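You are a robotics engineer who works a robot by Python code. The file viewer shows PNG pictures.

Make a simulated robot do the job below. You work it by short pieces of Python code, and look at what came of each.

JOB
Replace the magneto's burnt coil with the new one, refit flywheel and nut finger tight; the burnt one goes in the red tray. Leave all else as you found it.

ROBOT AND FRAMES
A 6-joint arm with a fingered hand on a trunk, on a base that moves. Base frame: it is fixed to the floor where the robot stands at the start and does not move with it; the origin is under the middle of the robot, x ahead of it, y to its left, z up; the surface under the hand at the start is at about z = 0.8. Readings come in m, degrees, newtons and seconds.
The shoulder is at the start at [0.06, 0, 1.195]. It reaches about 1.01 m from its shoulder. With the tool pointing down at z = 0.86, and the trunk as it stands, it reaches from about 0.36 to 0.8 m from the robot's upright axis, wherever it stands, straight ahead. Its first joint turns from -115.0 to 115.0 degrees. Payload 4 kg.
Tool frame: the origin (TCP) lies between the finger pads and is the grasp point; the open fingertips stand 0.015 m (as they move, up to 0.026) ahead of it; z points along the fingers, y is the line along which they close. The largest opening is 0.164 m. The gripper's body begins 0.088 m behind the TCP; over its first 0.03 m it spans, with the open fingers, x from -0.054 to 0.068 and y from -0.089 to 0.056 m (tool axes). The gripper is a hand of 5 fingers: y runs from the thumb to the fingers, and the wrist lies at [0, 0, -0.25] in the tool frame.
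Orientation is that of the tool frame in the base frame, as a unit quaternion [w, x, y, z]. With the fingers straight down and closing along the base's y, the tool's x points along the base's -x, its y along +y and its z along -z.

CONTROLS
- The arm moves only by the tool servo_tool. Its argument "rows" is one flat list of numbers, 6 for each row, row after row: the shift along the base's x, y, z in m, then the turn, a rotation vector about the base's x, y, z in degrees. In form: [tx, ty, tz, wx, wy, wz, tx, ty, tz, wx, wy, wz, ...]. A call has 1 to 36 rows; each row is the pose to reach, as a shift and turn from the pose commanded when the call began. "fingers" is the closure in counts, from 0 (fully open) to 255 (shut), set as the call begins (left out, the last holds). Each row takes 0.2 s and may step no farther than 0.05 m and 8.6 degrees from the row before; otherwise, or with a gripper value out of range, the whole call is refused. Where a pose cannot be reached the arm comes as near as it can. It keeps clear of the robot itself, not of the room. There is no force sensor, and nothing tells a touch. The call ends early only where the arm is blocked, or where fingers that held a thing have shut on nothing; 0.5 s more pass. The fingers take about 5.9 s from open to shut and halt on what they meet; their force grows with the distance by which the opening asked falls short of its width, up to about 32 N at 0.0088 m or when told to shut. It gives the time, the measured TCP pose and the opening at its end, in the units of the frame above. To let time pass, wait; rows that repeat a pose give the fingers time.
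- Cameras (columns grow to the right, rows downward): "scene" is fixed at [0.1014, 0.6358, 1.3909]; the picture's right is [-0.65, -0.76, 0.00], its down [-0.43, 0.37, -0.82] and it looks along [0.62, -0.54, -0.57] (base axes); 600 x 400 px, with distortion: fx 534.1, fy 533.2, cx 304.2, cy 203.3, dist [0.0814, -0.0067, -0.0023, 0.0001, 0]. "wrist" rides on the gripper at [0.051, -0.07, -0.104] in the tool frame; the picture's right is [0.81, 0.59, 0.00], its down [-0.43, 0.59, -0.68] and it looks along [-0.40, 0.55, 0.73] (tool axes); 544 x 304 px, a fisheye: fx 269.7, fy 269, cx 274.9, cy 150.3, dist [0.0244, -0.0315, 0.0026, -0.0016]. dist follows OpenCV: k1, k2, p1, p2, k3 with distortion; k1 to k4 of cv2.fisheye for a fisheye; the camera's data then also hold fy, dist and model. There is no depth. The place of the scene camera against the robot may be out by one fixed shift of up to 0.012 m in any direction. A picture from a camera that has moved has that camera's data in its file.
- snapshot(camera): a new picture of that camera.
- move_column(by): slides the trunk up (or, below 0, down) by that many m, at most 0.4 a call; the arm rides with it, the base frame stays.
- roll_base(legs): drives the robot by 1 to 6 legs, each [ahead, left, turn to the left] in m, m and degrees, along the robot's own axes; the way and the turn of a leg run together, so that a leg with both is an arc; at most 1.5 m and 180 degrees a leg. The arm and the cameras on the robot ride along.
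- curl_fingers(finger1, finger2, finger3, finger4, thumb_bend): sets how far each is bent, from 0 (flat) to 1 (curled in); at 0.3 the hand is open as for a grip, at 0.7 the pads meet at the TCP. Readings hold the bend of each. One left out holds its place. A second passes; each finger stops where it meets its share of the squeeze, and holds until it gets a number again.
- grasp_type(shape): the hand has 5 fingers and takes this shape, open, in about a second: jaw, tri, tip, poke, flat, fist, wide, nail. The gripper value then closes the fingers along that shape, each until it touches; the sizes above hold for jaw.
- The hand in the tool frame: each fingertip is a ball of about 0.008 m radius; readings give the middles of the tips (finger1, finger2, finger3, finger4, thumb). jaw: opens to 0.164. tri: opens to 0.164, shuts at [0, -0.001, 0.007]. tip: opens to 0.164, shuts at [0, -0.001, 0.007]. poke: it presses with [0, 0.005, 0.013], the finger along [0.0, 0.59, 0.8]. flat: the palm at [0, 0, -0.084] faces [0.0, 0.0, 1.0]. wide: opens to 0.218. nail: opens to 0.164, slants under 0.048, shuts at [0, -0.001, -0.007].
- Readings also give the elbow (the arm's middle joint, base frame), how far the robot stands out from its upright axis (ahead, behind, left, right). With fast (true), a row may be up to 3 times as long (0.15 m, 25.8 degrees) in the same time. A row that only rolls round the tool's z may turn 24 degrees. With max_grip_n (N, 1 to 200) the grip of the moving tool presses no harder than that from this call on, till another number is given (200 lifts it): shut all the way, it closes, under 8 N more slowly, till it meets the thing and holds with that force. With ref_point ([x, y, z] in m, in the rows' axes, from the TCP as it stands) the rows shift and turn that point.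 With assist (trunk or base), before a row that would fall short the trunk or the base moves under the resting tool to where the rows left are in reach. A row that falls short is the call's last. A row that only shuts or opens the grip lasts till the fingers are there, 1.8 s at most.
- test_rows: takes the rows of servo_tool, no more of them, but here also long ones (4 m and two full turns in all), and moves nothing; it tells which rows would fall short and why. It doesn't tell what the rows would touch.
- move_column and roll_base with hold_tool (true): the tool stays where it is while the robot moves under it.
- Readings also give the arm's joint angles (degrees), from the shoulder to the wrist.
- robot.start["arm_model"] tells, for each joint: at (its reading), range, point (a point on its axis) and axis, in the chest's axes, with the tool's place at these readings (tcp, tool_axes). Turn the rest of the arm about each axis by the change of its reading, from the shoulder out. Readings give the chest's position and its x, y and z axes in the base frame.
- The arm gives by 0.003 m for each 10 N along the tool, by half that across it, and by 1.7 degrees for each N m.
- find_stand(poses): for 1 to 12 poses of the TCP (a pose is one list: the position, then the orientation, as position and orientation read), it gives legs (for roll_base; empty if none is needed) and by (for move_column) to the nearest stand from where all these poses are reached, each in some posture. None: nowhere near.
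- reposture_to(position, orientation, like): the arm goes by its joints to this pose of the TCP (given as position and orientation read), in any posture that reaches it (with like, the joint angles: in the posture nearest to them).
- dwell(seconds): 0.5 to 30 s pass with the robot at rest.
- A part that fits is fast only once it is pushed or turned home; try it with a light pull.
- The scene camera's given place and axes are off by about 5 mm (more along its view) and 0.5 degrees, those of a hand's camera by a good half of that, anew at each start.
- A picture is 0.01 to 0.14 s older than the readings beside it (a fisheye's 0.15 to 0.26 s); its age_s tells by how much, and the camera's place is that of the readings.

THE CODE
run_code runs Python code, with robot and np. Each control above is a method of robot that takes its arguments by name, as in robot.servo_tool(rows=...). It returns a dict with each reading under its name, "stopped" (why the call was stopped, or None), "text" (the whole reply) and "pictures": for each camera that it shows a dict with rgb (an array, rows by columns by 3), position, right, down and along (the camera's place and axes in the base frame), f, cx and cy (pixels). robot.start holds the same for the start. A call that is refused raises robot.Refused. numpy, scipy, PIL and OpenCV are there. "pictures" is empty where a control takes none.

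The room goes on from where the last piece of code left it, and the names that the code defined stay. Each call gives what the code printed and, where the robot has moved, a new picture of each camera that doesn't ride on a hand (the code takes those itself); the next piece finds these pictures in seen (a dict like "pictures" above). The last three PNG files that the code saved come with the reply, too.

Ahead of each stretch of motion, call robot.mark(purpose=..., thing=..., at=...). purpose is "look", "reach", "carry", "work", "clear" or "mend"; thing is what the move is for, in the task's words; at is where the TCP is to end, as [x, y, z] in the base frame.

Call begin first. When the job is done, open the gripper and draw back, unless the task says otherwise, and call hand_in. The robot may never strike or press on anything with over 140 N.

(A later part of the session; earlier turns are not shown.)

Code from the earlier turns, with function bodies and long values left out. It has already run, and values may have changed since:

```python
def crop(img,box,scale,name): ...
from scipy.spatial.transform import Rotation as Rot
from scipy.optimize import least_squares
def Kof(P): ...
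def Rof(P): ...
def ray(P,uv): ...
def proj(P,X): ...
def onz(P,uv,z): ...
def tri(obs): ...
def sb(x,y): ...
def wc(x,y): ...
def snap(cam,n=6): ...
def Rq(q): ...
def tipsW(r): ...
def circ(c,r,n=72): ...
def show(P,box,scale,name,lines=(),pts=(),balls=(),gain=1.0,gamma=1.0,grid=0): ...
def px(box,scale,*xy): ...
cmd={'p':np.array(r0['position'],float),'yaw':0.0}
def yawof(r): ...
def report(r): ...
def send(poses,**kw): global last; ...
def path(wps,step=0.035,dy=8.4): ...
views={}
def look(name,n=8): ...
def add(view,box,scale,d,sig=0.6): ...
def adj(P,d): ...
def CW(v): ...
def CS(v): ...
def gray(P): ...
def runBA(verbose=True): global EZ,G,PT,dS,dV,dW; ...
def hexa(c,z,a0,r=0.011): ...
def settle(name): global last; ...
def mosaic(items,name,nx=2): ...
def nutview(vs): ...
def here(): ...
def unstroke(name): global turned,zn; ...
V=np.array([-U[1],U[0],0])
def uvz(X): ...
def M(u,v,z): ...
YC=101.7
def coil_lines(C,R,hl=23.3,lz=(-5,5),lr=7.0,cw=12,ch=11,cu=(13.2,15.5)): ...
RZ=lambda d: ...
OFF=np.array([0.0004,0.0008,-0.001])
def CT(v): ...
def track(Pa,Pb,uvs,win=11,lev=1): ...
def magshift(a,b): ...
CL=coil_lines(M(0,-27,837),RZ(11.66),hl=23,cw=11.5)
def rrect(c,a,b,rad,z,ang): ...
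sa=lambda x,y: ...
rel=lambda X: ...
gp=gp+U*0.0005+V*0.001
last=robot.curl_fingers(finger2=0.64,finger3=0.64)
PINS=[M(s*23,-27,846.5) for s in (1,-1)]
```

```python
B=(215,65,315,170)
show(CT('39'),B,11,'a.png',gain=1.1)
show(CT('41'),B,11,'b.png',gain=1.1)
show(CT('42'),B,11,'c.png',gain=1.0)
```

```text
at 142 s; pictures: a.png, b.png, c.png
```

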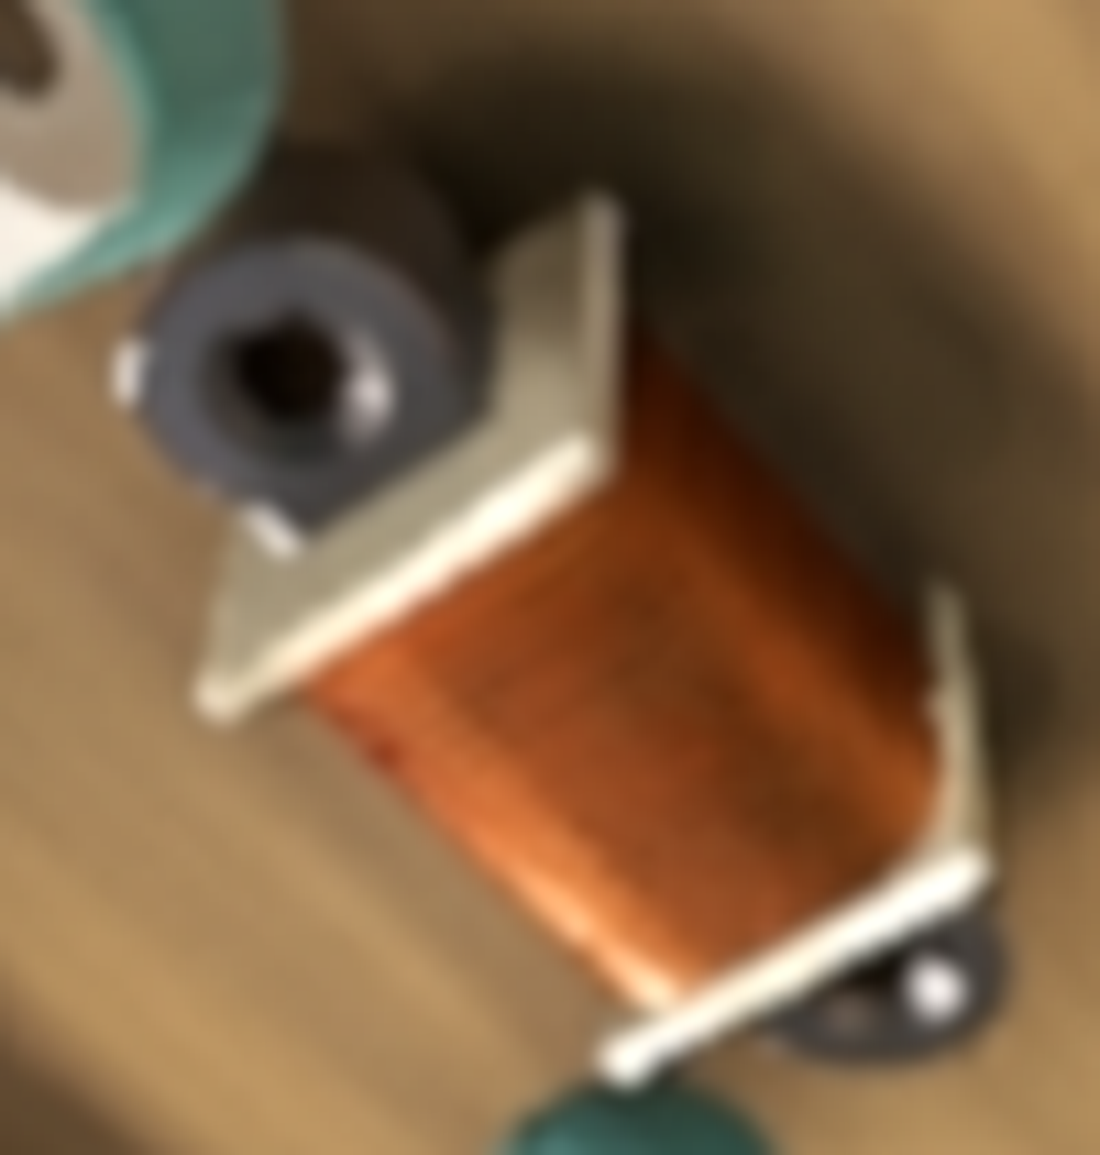

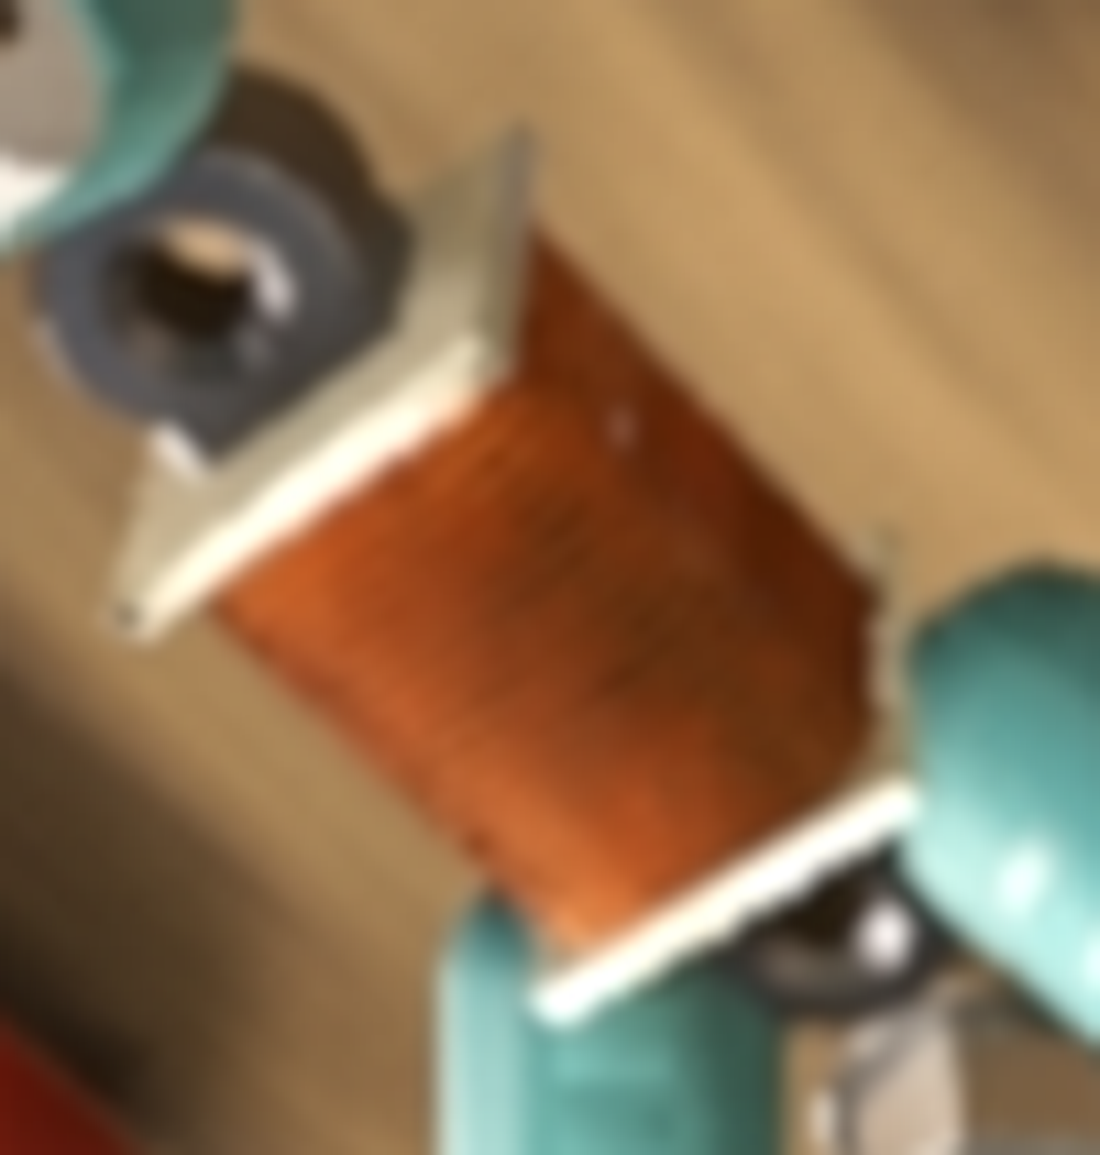

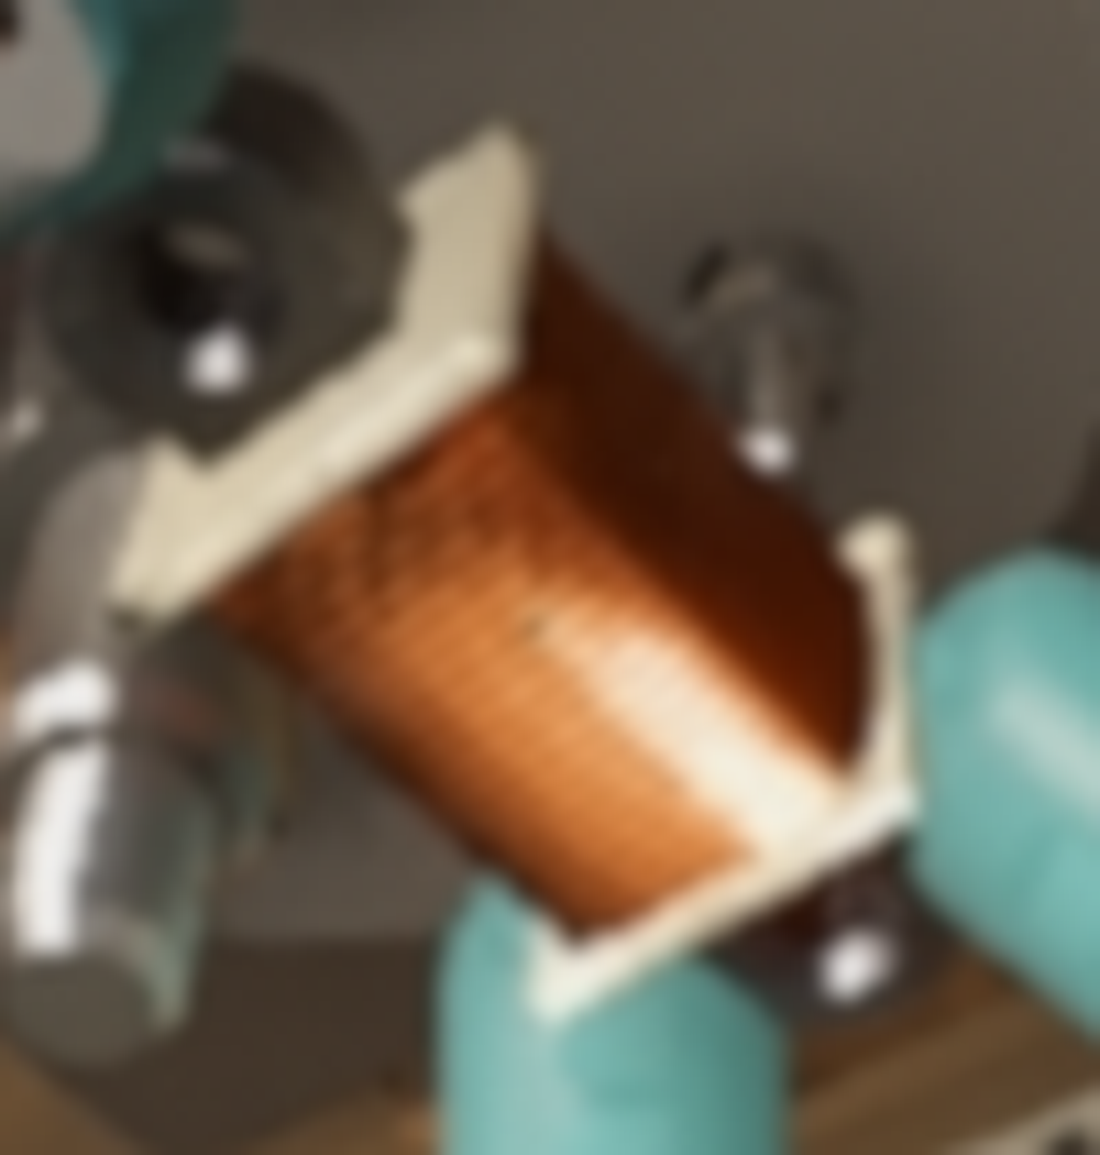

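```python
def cpts(cw,ch,cu,hl,lz): return np.array([[cw,-cu,-ch],[-cw,-cu,-ch],[cw,-cu,ch],[cw,cu,-ch],[-cw,cu,-ch],[cw,cu,ch],[0,-hl,-lz],[0,hl,-lz]])/1000
k39=px(B,11,598,455,205,708,607,203,980,868,610,1070,945,592,297,380,875,968)
k41=px(B,11,494,355,122,629,521,138,911,798,540,1011,891,533,197,292,820,918)
Ct=CT('39')
f=lambda x: (proj(Ct,RZ(x[2]).apply(cpts(*x[3:]))+[x[0]/1000,x[1]/1000,0.008])-k39).ravel()
s=least_squares(f,[0,0,0,11.5,11,14.3,23,5]); print(s.x,np.round(s.fun,1)); DIM=s.x[3:]
def fitcoil(k):
    f=lambda x: np.r_[(proj(Ct,Rot.from_rotvec(np.radians(x[3:])).apply(cpts(*DIM))+x[:3]/1000)-k).ravel()/0.35,(x[2]-7.7)/0.7,x[3]/2]
    s=least_squares(f,[0,-4,8,0,0,0]); print(s.x,np.round(s.fun,1),np.sqrt(np.diag(np.linalg.inv(s.jac.T@s.jac)))); return s.x
xc=fitcoil(k41); xc2=fitcoil(k41+s.fun.reshape(-1,2))
h=last['position'][2]
for nme,uv,z in [('post b',(452,200),0.832),('pin b',(437,258),0.845),('post f',(733,535),0.832),('pin f',(736,607),0.845),('stud',(300,945),0.8942)]:
    print(nme,onz(CT('42'),px((180,20),7,*uv),h-z)*1000)
```

```text
[-0.6509 -0.4955 -1.3215 10.9694 10.969  14.3759 22.0277  4.0486] [-0.  -0.1  0.4 -0.  -0.1 -0.   0.1  0.1 -0.2  0.1  0.2 -0.  -0.3  0.1
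 -0.2 -0.1]
[-1.2046 -5.6275  8.1693 -2.7195 -0.6086 -2.9608] [ 0.  -0.3 -1.   0.4  1.3 -1.5 -0.1 -1.1  0.2  1.6  0.   0.5  0.5  1.4
 -1.  -1.   0.7 -1.4] [0.1775 0.2193 0.3646 0.3768 0.4345 0.2636]
[-1.2061 -5.6284  8.1659 -2.7235 -0.6416 -2.9564] [ 0.1 -0.  -2.3  0.5  1.5 -1.4 -0.3 -1.3  0.7  1.2 -0.5  0.6  1.2  1.3
 -0.4 -0.7  0.7 -1.4] [0.1775 0.2193 0.3646 0.3768 0.4344 0.2636]
post b [ -1.1293 -28.742   59.1   ]
pin b [ -1.4156 -28.4185  46.1   ]
post f [-1.3457 16.3981 59.1   ]
pin f [-1.5613 16.5796 46.1   ]
stud [-28.411   -5.2753  -3.1   ]
at 142 s; pictures: none, as the robot has not moved
```

```python
YI=98.5
r=send(path([(*(M(-4.4,-27.6,875)+OFF),YI,0.008),(*(M(-4.4,-27.6,861)+OFF),YI,0.005)]))
settle('43'); print(last['bend'])
def mag_tool(h,cx,cy,ang):
    R=RZ(ang); C=np.array([cx,cy,0])/1000; Ls=[]
    for s in (-1,1):
        Ls+=[circ([0,s*0.0225,h-0.833],0.0055),circ([0,s*0.0225,h-0.845],0.0028),circ([0,s*0.0225,h-0.8245],0.0055)]
    Ls+=[circ([-0.027,0,h-0.8245],0.06),circ([-0.027,0,h-0.8942],0.0045),circ([-0.027,0,h-0.857],0.012)]
    return [R.apply(l)+C for l in Ls]
def held(x): return coil_lines(x[:3]/1000,Rot.from_rotvec(np.radians(x[3:]))*RZ(90),hl=22.3,cw=11,lz=(-4,4),lr=7)
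show(CT('42'),(180,10,350,180),6.5,'a.png',gain=1.3,gamma=0.85,lines=mag_tool(0.8911,-1.35,-6.05,0.25))
show(CT('43'),(180,10,350,215),6,'b.png',gain=1.3,gamma=0.85,lines=mag_tool(last['position'][2],-1.2,-5.45,-2.96)+held(xc))
```

```text
t 143.1 stop None pos [0.5569, 0.2536, 0.8611] d(mm) [-0.7 -0.8  1.1] yaw 98.5 dyaw 0.01 tilt [-0.16 -0.01] w 0.099 j7 -161.5
t 143.6 stop None pos [0.557, 0.2537, 0.8615] d(mm) [-0.6 -0.7  1.5] yaw 98.5 dyaw 0.01 tilt [-0.07 -0.09] w 0.099 j7 -161.5
[0.0124, 0.0147, 0.0059] [-0.0128, 0.0172, 0.0068] [-0.0004, -0.0417, 0.0067]
[0.0, 0.64, 0.64, 0.0, 0.54]
at 144 s; pictures: scene, a.png, b.png
```

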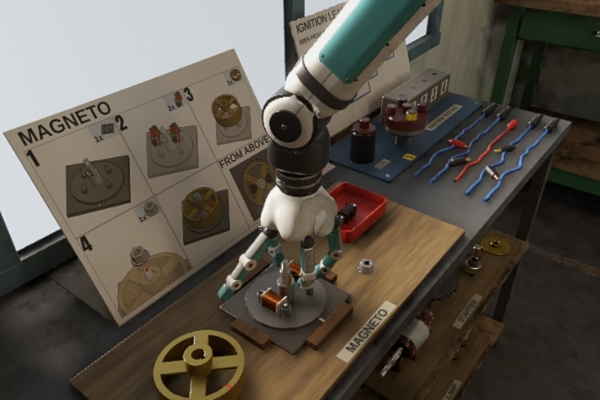

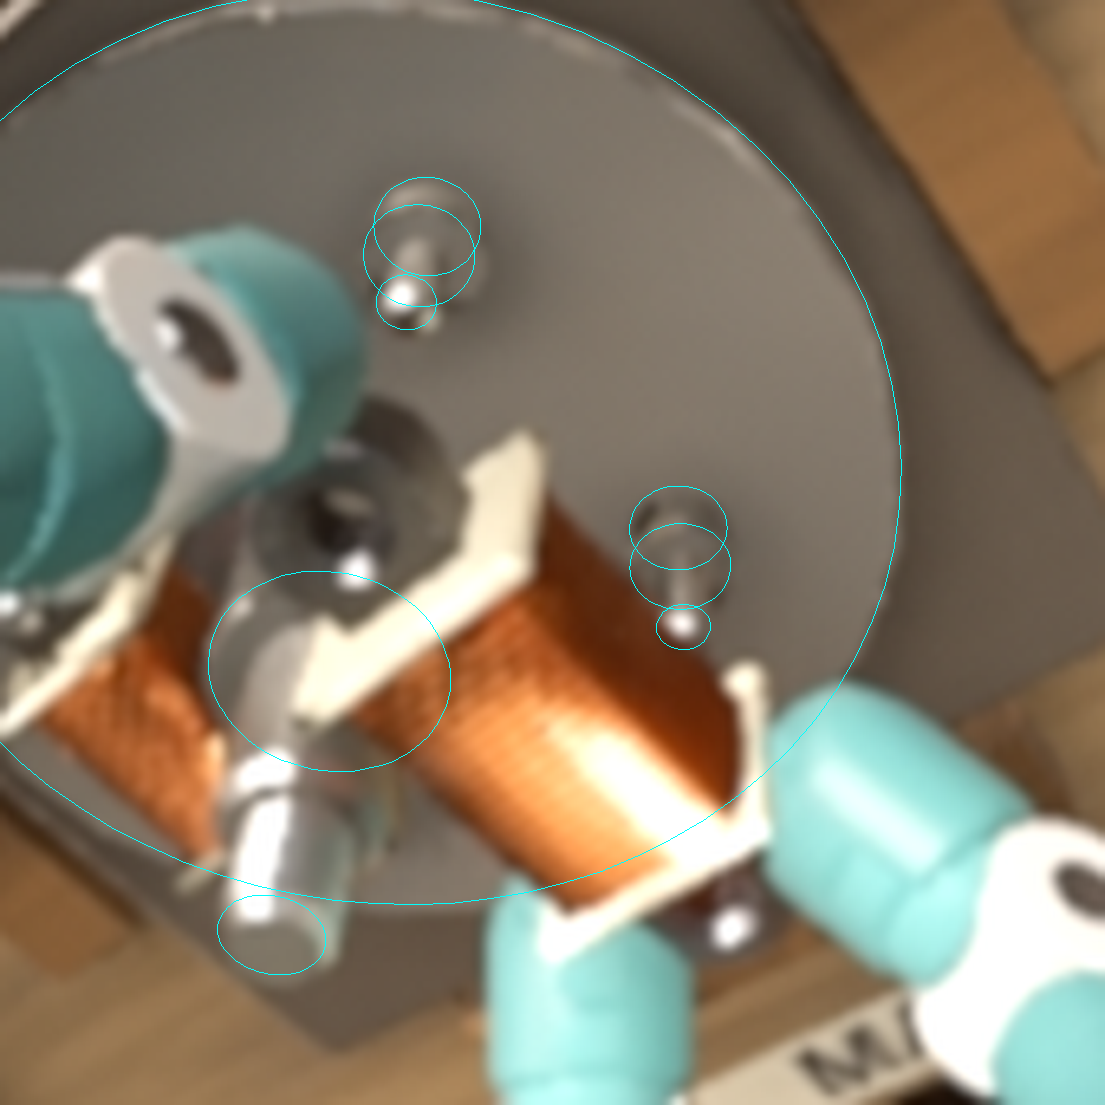

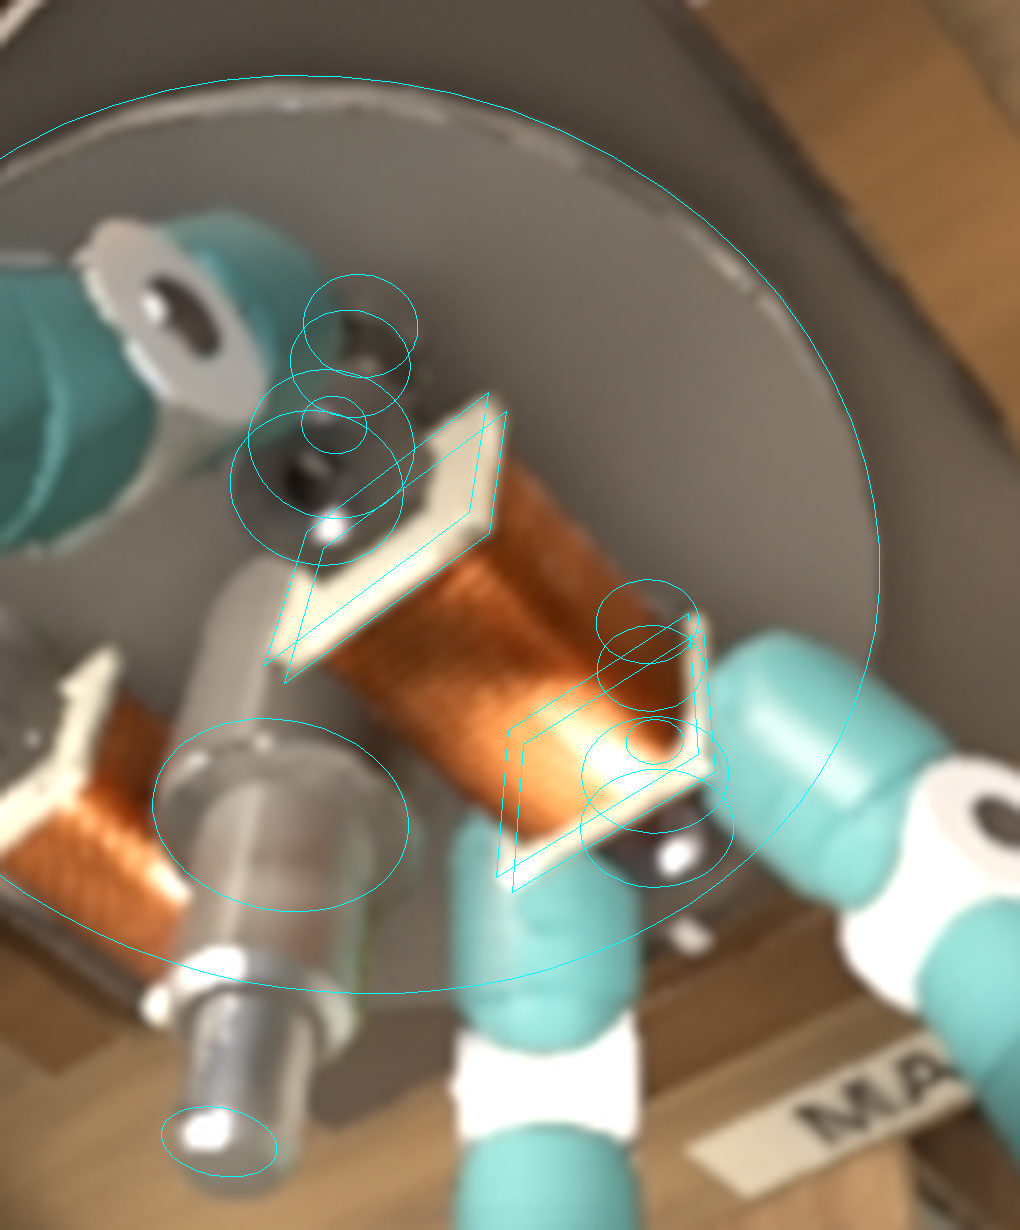

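```python
r=send([(*(M(-5.3,-27.55,z)+OFF),YI) for z in (860.5,858.5,856.5,854.5,852,849.5)])
settle('44'); print(last['bend'])
show(CT('44'),(180,10,350,215),6,'b.png',gain=1.3,gamma=0.85,lines=mag_tool(last['position'][2],-1.2,-5.45,-2.96)[6:]+held(xc))
show(CS('44'),(240,235,345,340),10,'a.png',gain=1.5,gamma=0.8,lines=CL[2:4]+CL[6:])
```

```text
t 145.1 stop None pos [0.5568, 0.2526, 0.851] d(mm) [ 0.  -1.7  2.5] yaw 98.5 dyaw 0.01 tilt [-0.16 -0.01] w 0.099 j7 -161.5
t 145.6 stop None pos [0.5569, 0.2527, 0.8511] d(mm) [ 0.1 -1.6  2.6] yaw 98.5 dyaw 0.01 tilt [-0.16 -0.01] w 0.099 j7 -161.5
[0.0124, 0.0147, 0.0059] [-0.0128, 0.0172, 0.0068] [-0.0004, -0.0417, 0.0067]
[0.0, 0.64, 0.63, 0.0, 0.54]
at 146 s; pictures: scene, b.png, a.png
```

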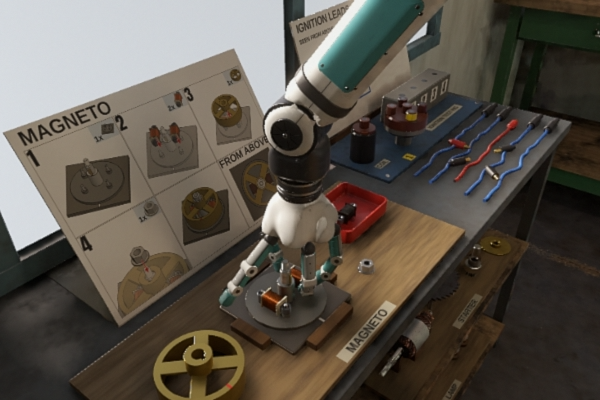

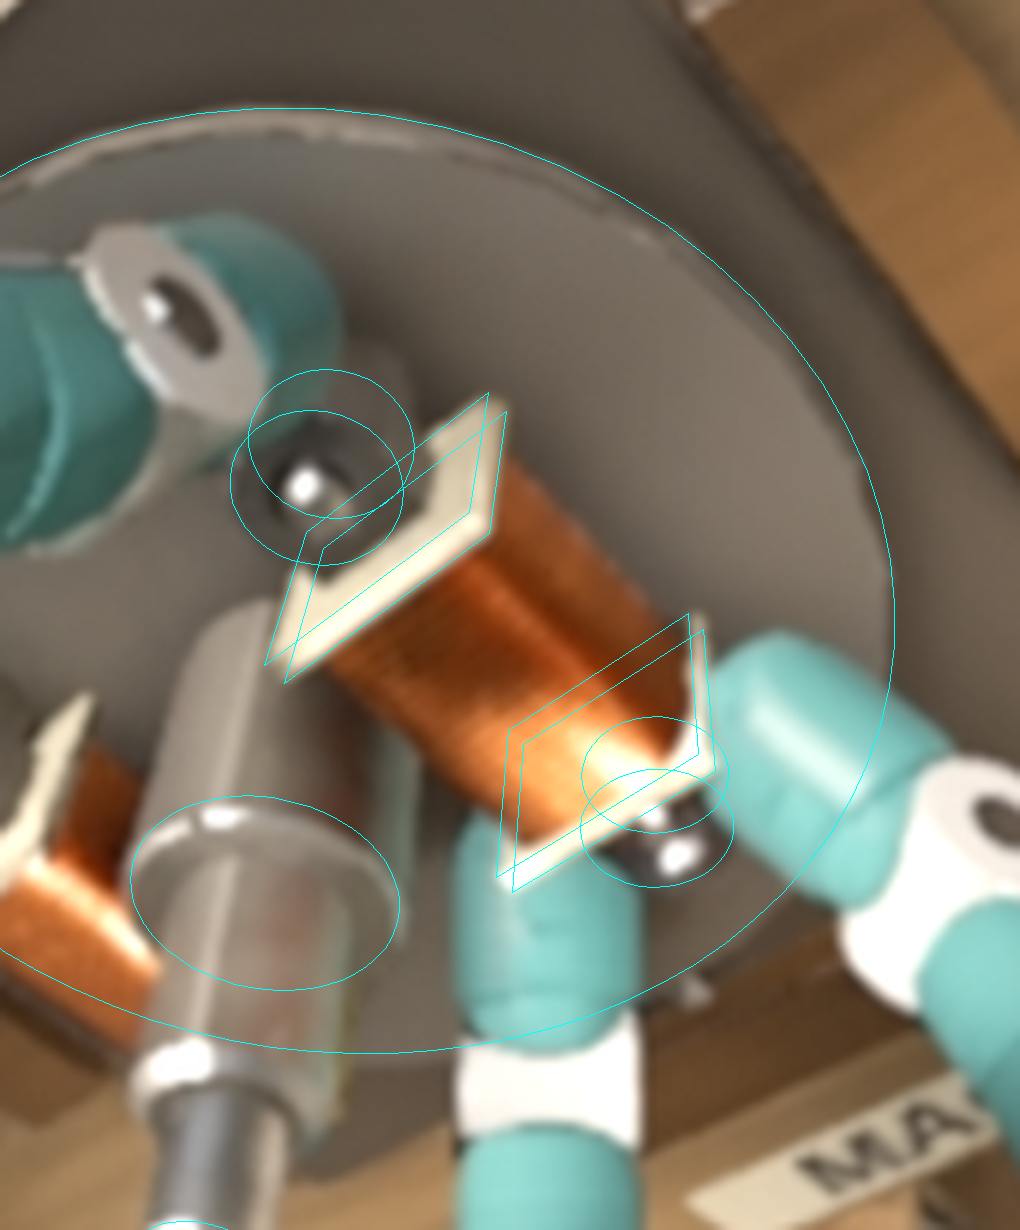

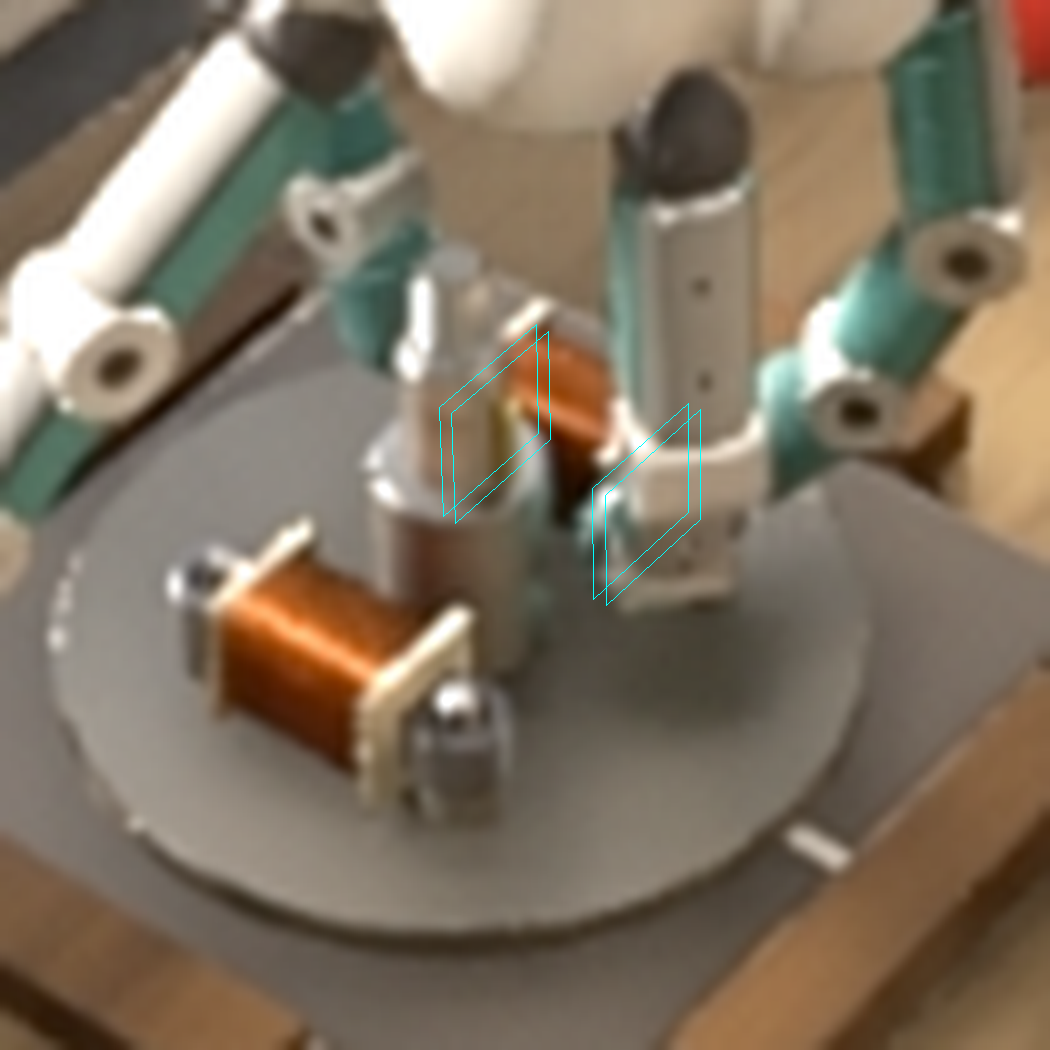

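```python
robot.mark(purpose='work',thing='new coil',at=[float(x) for x in M(-5.3,-27.5,842)])
r=send([(*(M(-5.5,-27.55,z)+OFF),YI) for z in (847.5,845.5,843.5,842,840.5)])
settle('45'); print(last['bend'])
show(CT('45'),(180,10,350,215),6,'b.png',gain=1.3,gamma=0.85,lines=mag_tool(last['position'][2],-1.2,-5.45,-2.96)[6:]+held(xc))
mosaic([((CS(v),(275,255,325,305),13),dict(gain=1.5,gamma=0.8,lines=CL[2:4]+CL[6:])) for v in ('32','45')],'a.png')
```

```text
t 147.1 stop None pos [0.5559, 0.2536, 0.8424] d(mm) [-0.7 -0.7  2.9] yaw 98.5 dyaw -0.06 tilt [-0.16 -0.01] w 0.099 j7 -161.6
t 147.6 stop None pos [0.5574, 0.2533, 0.8431] d(mm) [ 0.8 -1.   3.6] yaw 98.5 dyaw 0.01 tilt [-0.16 -0.01] w 0.0986 j7 -161.6
[0.0126, 0.0183, 0.0075] [-0.013, 0.0168, 0.007] [-0.0003, -0.0412, 0.0063]
[0.0, 0.63, 0.63, 0.0, 0.55]
at 148 s; pictures: scene, b.png, a.png
```

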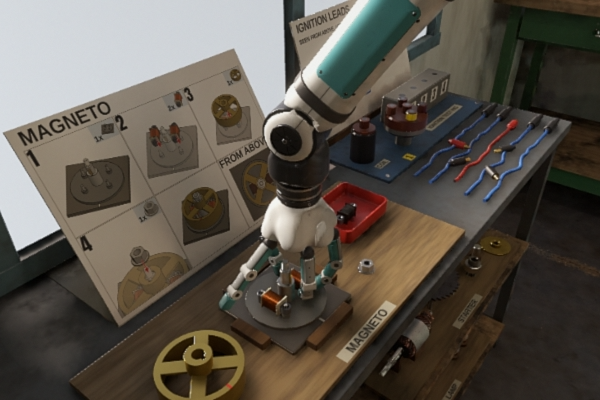

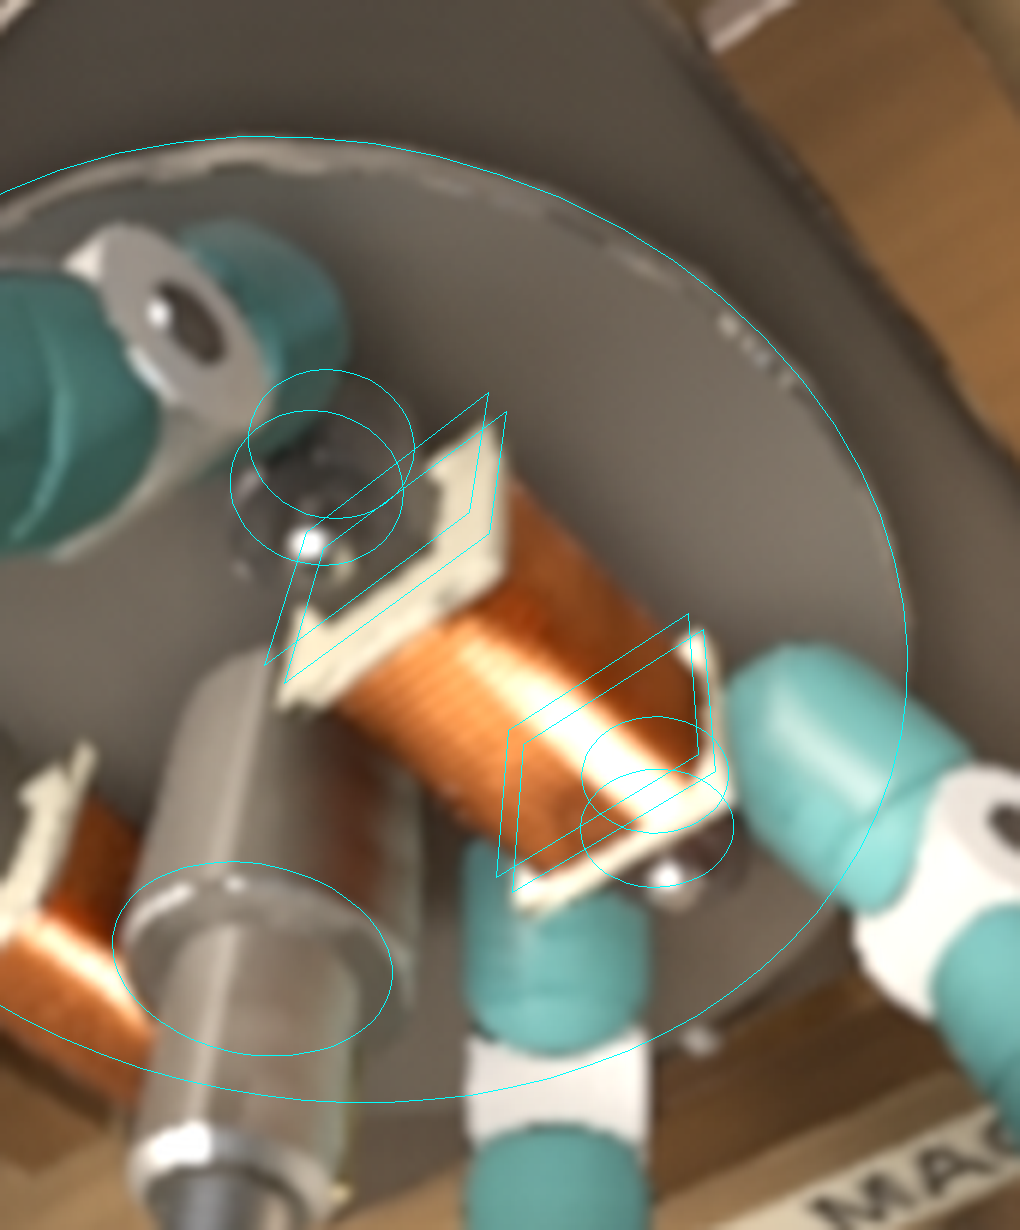

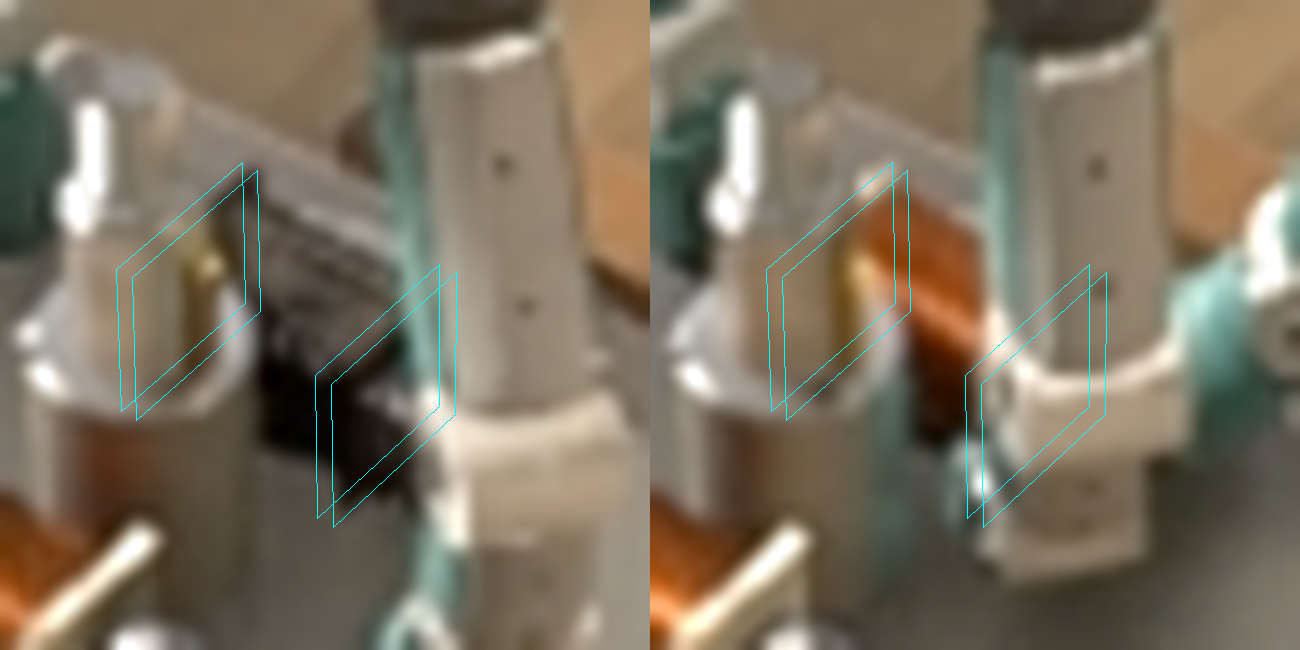

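```python
r=send([(*(M(-5.3,-27.5,842.5)+OFF),YI)]*2,fingers=132); print(last['bend'],last['fingertips'])
r=send([(*(M(-5.0,-26.5,843.5)+OFF),YC)]*2); print(last['bend'],last['fingertips'])
settle('46'); print(last['bend'])
mosaic([((CT(v),(190,40,340,190),4.6),dict(gain=1.3,gamma=0.8,lines=coil_lines(np.array([0,-0.005,views[v]['r']['position'][2]-0.837]),RZ(90),hl=22.3,cw=11,lz=(-4,4)))) for v in ('32','46')]+[((CS(v),(275,255,325,305),13.8),dict(gain=1.5,gamma=0.8,lines=CL[2:4]+CL[6:])) for v in ('32','46')],'a.png')
```

```text
t 148.4 stop None pos [0.5564, 0.253, 0.8433] d(mm) [-0.3 -1.4  1.8] yaw 98.5 dyaw -0.06 tilt [-0.16 -0.01] w 0.0462 j7 -161.6
[0.0, 0.62, 0.62, 0.0, 0.54] [[0.1125, -0.0361, -0.0112], [0.0144, 0.0176, 0.0069], [-0.0148, 0.0186, 0.0069], [-0.1112, -0.0358, -0.0096], [0.001, -0.0434, 0.0068]]
t 149.3 stop None pos [0.556, 0.2545, 0.8436] d(mm) [-0.8 -0.9  1.1] yaw 101.7 dyaw 0.23 tilt [-0.14 -0.18] w 0.084 j7 -164.8
[0.0, 0.51, 0.51, 0.0, 0.48] [[0.1123, -0.037, -0.0112], [0.0276, 0.0383, 0.007], [-0.0276, 0.0375, 0.0073], [-0.1112, -0.0358, -0.0096], [-0.0006, -0.0527, 0.0071]]
t 149.8 stop None pos [0.5559, 0.2547, 0.8436] d(mm) [-0.9 -0.7  1.1] yaw 101.7 dyaw 0.23 tilt [-0.14 -0.18] w 0.0794 j7 -164.8
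[0.0276, 0.0383, 0.007] [-0.0276, 0.0375, 0.0073] [-0.0003, -0.0492, 0.0068]
[0.0, 0.51, 0.51, 0.0, 0.5]
at 150 s; pictures: scene, a.png
```

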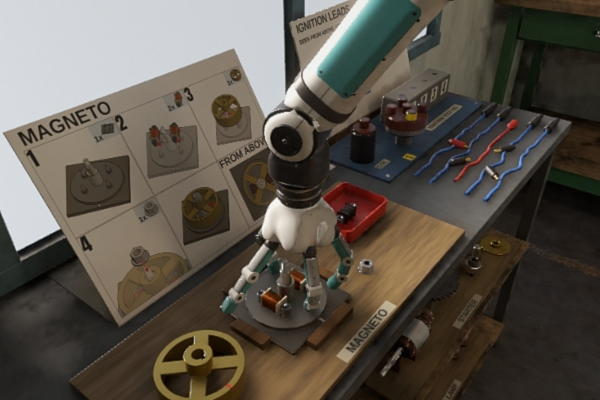

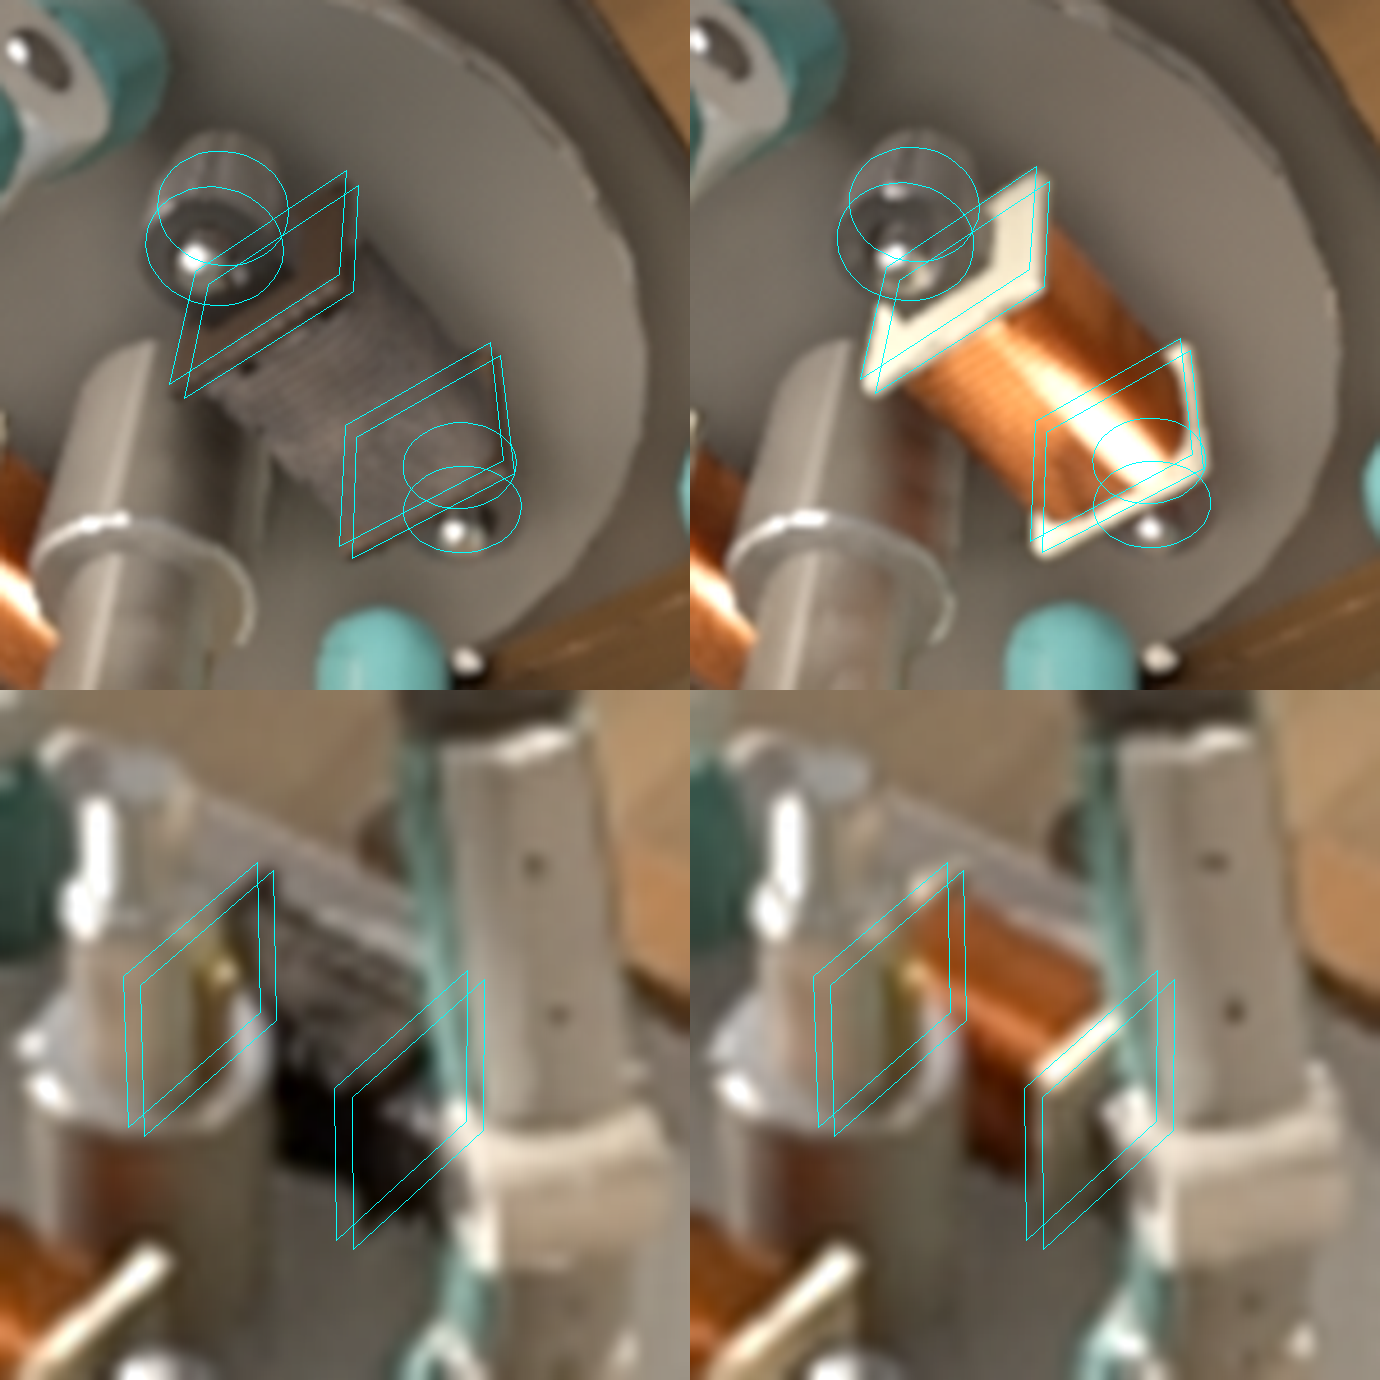

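```python
r=send([here()],fingers=255,max_grip_n=12); print(last['bend'],last['fingertips'])
ft=np.array(last['fingertips'])
assert abs(ft[1,0]+ft[2,0])<0.004 and np.linalg.norm(np.array(last['position'])-cmd['p'])<0.004
r=send([(*(M(-4.7,-26.7,z)+OFF),YC) for z in (843.4,843)],fingers=196,max_grip_n=26)
r=send([(*(M(-4.7,-26.7,z)+OFF),YC) for z in (841.5,840,838.5,837)])
settle('47'); print(last['bend'])
r=send([(*(M(-4.7,-26.7,z)+OFF),YC) for z in (840,842,843.2,843.9)])
settle('48'); print(last['bend'])
mosaic([((CT(v),(190,40,340,190),4.6),dict(gain=1.3,gamma=0.8)) for v in ('47','48')]+[((CS(v),(275,255,325,305),13.8),dict(gain=1.5,gamma=0.8,lines=CL[2:4]+CL[6:])) for v in ('47','48')],'a.png')
```

```text
t 152.5 stop None pos [0.556, 0.2547, 0.8433] d(mm) [-0.8 -0.7  0.8] yaw 101.7 dyaw 0.23 tilt [-0.14 -0.18] w 0.0476 j7 -164.8
[0.15, 0.64, 0.64, 0.16, 0.54] [[0.1031, -0.0325, -0.0023], [0.0125, 0.0159, 0.0061], [-0.0129, 0.0159, 0.0059], [-0.1012, -0.0335, -0.0023], [0.0003, -0.0407, 0.0057]]
t 153.4 stop None pos [0.5573, 0.2544, 0.8417] d(mm) [ 0.1 -0.9 -0.3] yaw 101.7 dyaw 0.23 tilt [-0.09  0.07] w 0.0462 j7 -165.0
t 154.4 stop None pos [0.557, 0.2535, 0.8417] d(mm) [-0.2 -1.8  5.7] yaw 101.7 dyaw 0.23 tilt [0. 0.] w 0.0466 j7 -165.1
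t 154.9 stop None pos [0.557, 0.2535, 0.8417] d(mm) [-0.2 -1.8  5.7] yaw 101.7 dyaw 0.23 tilt [0. 0.] w 0.0466 j7 -165.1
[0.0122, 0.0156, 0.0058] [-0.0129, 0.0159, 0.0059] [0.0001, -0.0371, 0.0056]
[0.27, 0.64, 0.64, 0.27, 0.54]
t 156.2 stop None pos [0.5571, 0.2545, 0.8436] d(mm) [-0.1 -0.8  0.7] yaw 101.7 dyaw 0.23 tilt [-0.09  0.07] w 0.0462 j7 -165.0
t 156.8 stop None pos [0.5571, 0.2546, 0.8436] d(mm) [-0.1 -0.7  0.7] yaw 101.7 dyaw 0.23 tilt [-0.09  0.07] w 0.0462 j7 -165.0
[0.0132, 0.0165, 0.0063] [-0.0124, 0.0156, 0.006] [0.0001, -0.0371, 0.0056]
[0.27, 0.64, 0.64, 0.27, 0.54]
at 157 s; pictures: scene, a.png
```

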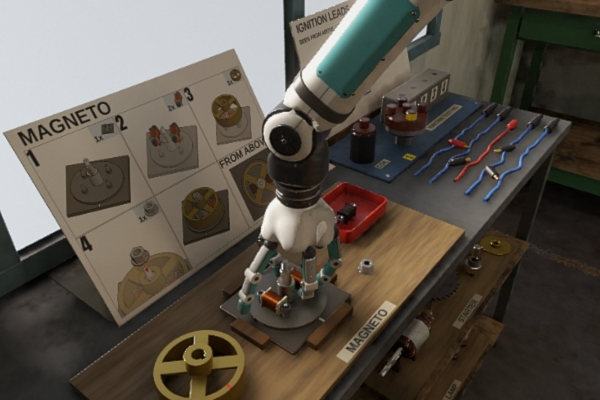

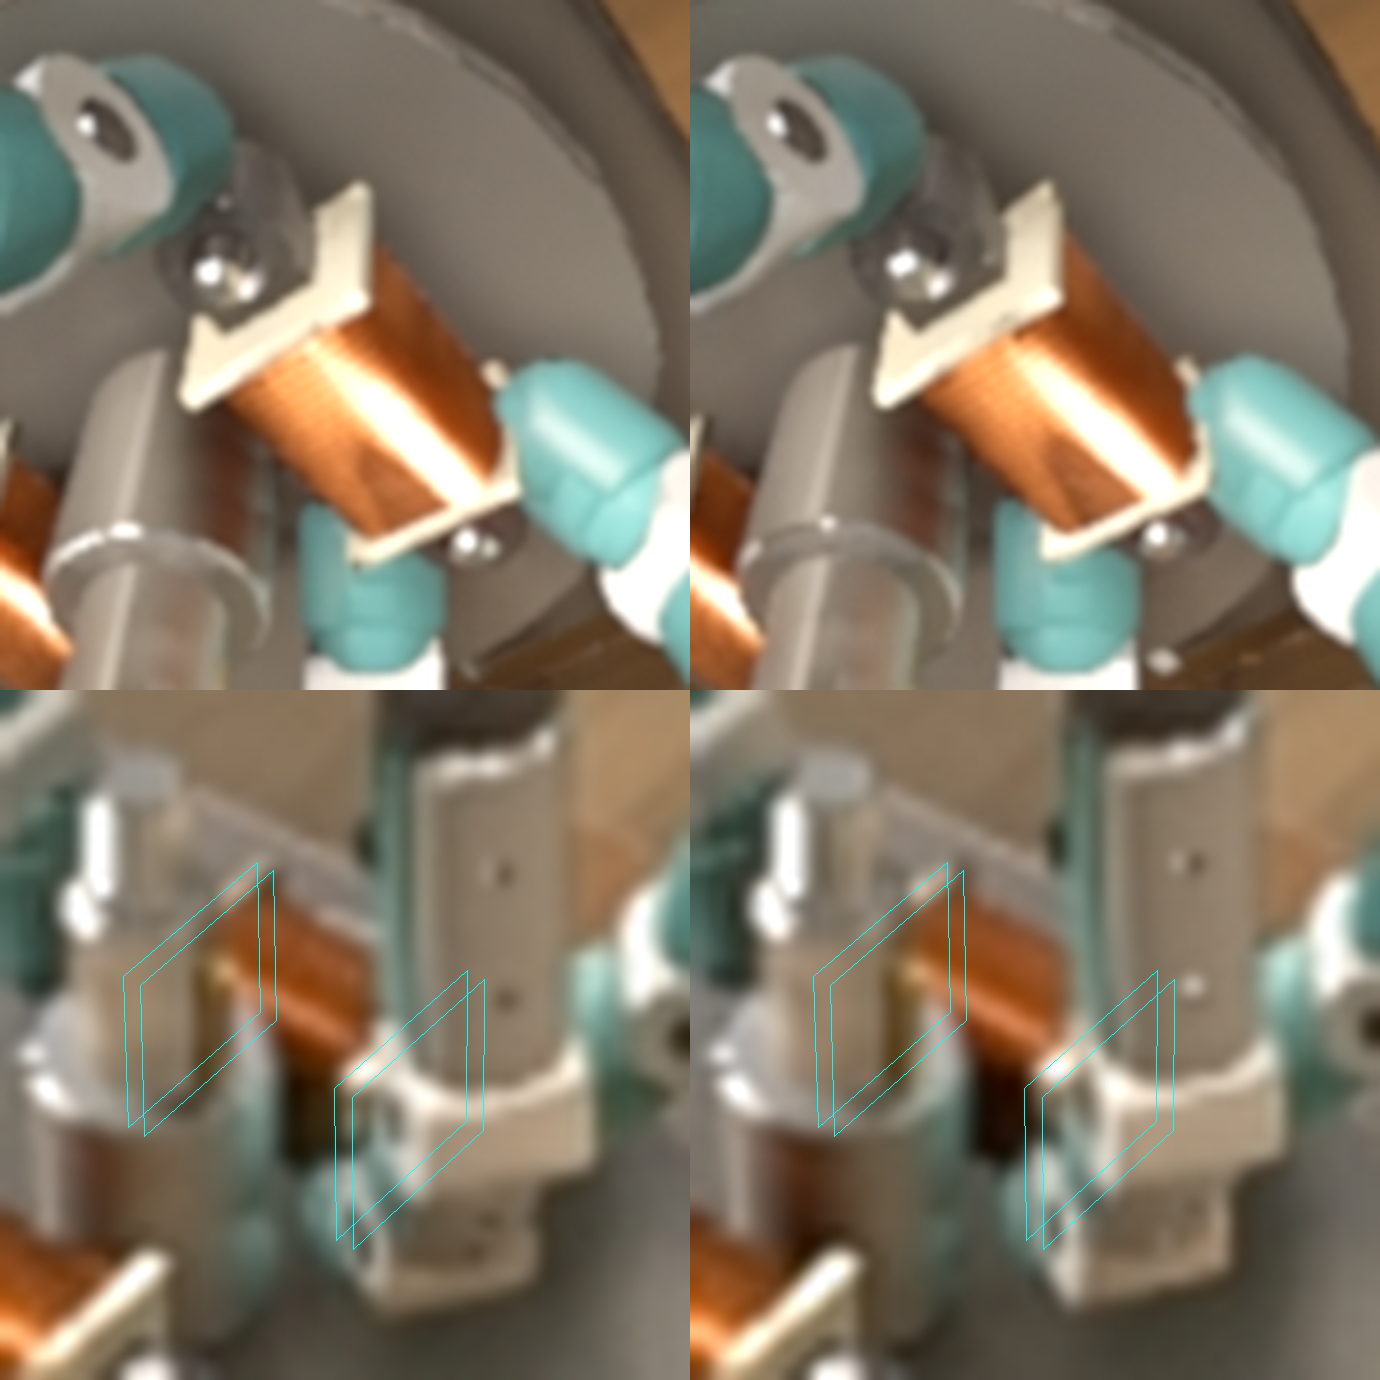

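```python
r=send([(*(M(-4.7,-26.7,z)+OFF),YC) for z in (844.6,845.2)])
settle('49'); print(last['bend'])
mosaic([((CT(v),(190,40,340,190),4.6),dict(gain=1.3,gamma=0.8)) for v in ('48','49')]+[((CS(v),(275,255,325,305),13.8),dict(gain=1.5,gamma=0.8,lines=CL[2:4]+CL[6:])) for v in ('48','49')],'a.png')
uv=px((190,40),4.6,362,190,368,300,188,402,358,558,160,352,125,530,262,620,650,300)
for a,b in (('47','48'),('48','49')): print(np.round(track(CT(a),CT(b),uv,9)-uv,2).tolist())
```

```text
t 157.5 stop None pos [0.5566, 0.2553, 0.8455] d(mm) [-0.6  0.   1.3] yaw 101.7 dyaw 0.23 tilt [-0.09  0.07] w 0.0462 j7 -165.0
t 158.0 stop None pos [0.5567, 0.2552, 0.8455] d(mm) [-0.5 -0.1  1.3] yaw 101.7 dyaw 0.23 tilt [-0.09  0.07] w 0.0462 j7 -165.0
[0.0132, 0.0165, 0.0063] [-0.0124, 0.0156, 0.006] [0.0001, -0.0371, 0.0056]
[0.27, 0.64, 0.64, 0.27, 0.54]
[[-0.92, 0.34], [0.39, -0.82], [0.58, -0.38], [-0.27, -1.17], [0.45, -1.17], [0.64, -2.51], [0.44, -1.38], [-0.15, 0.82]]
[[0.03, 0.03], [-0.03, 0.42], [0.22, 0.18], [0.02, -0.06], [0.45, -1.41], [-0.52, -2.32], [-0.0, 1.06], [-1.16, -5.19]]
at 158 s; pictures: scene, a.png
```

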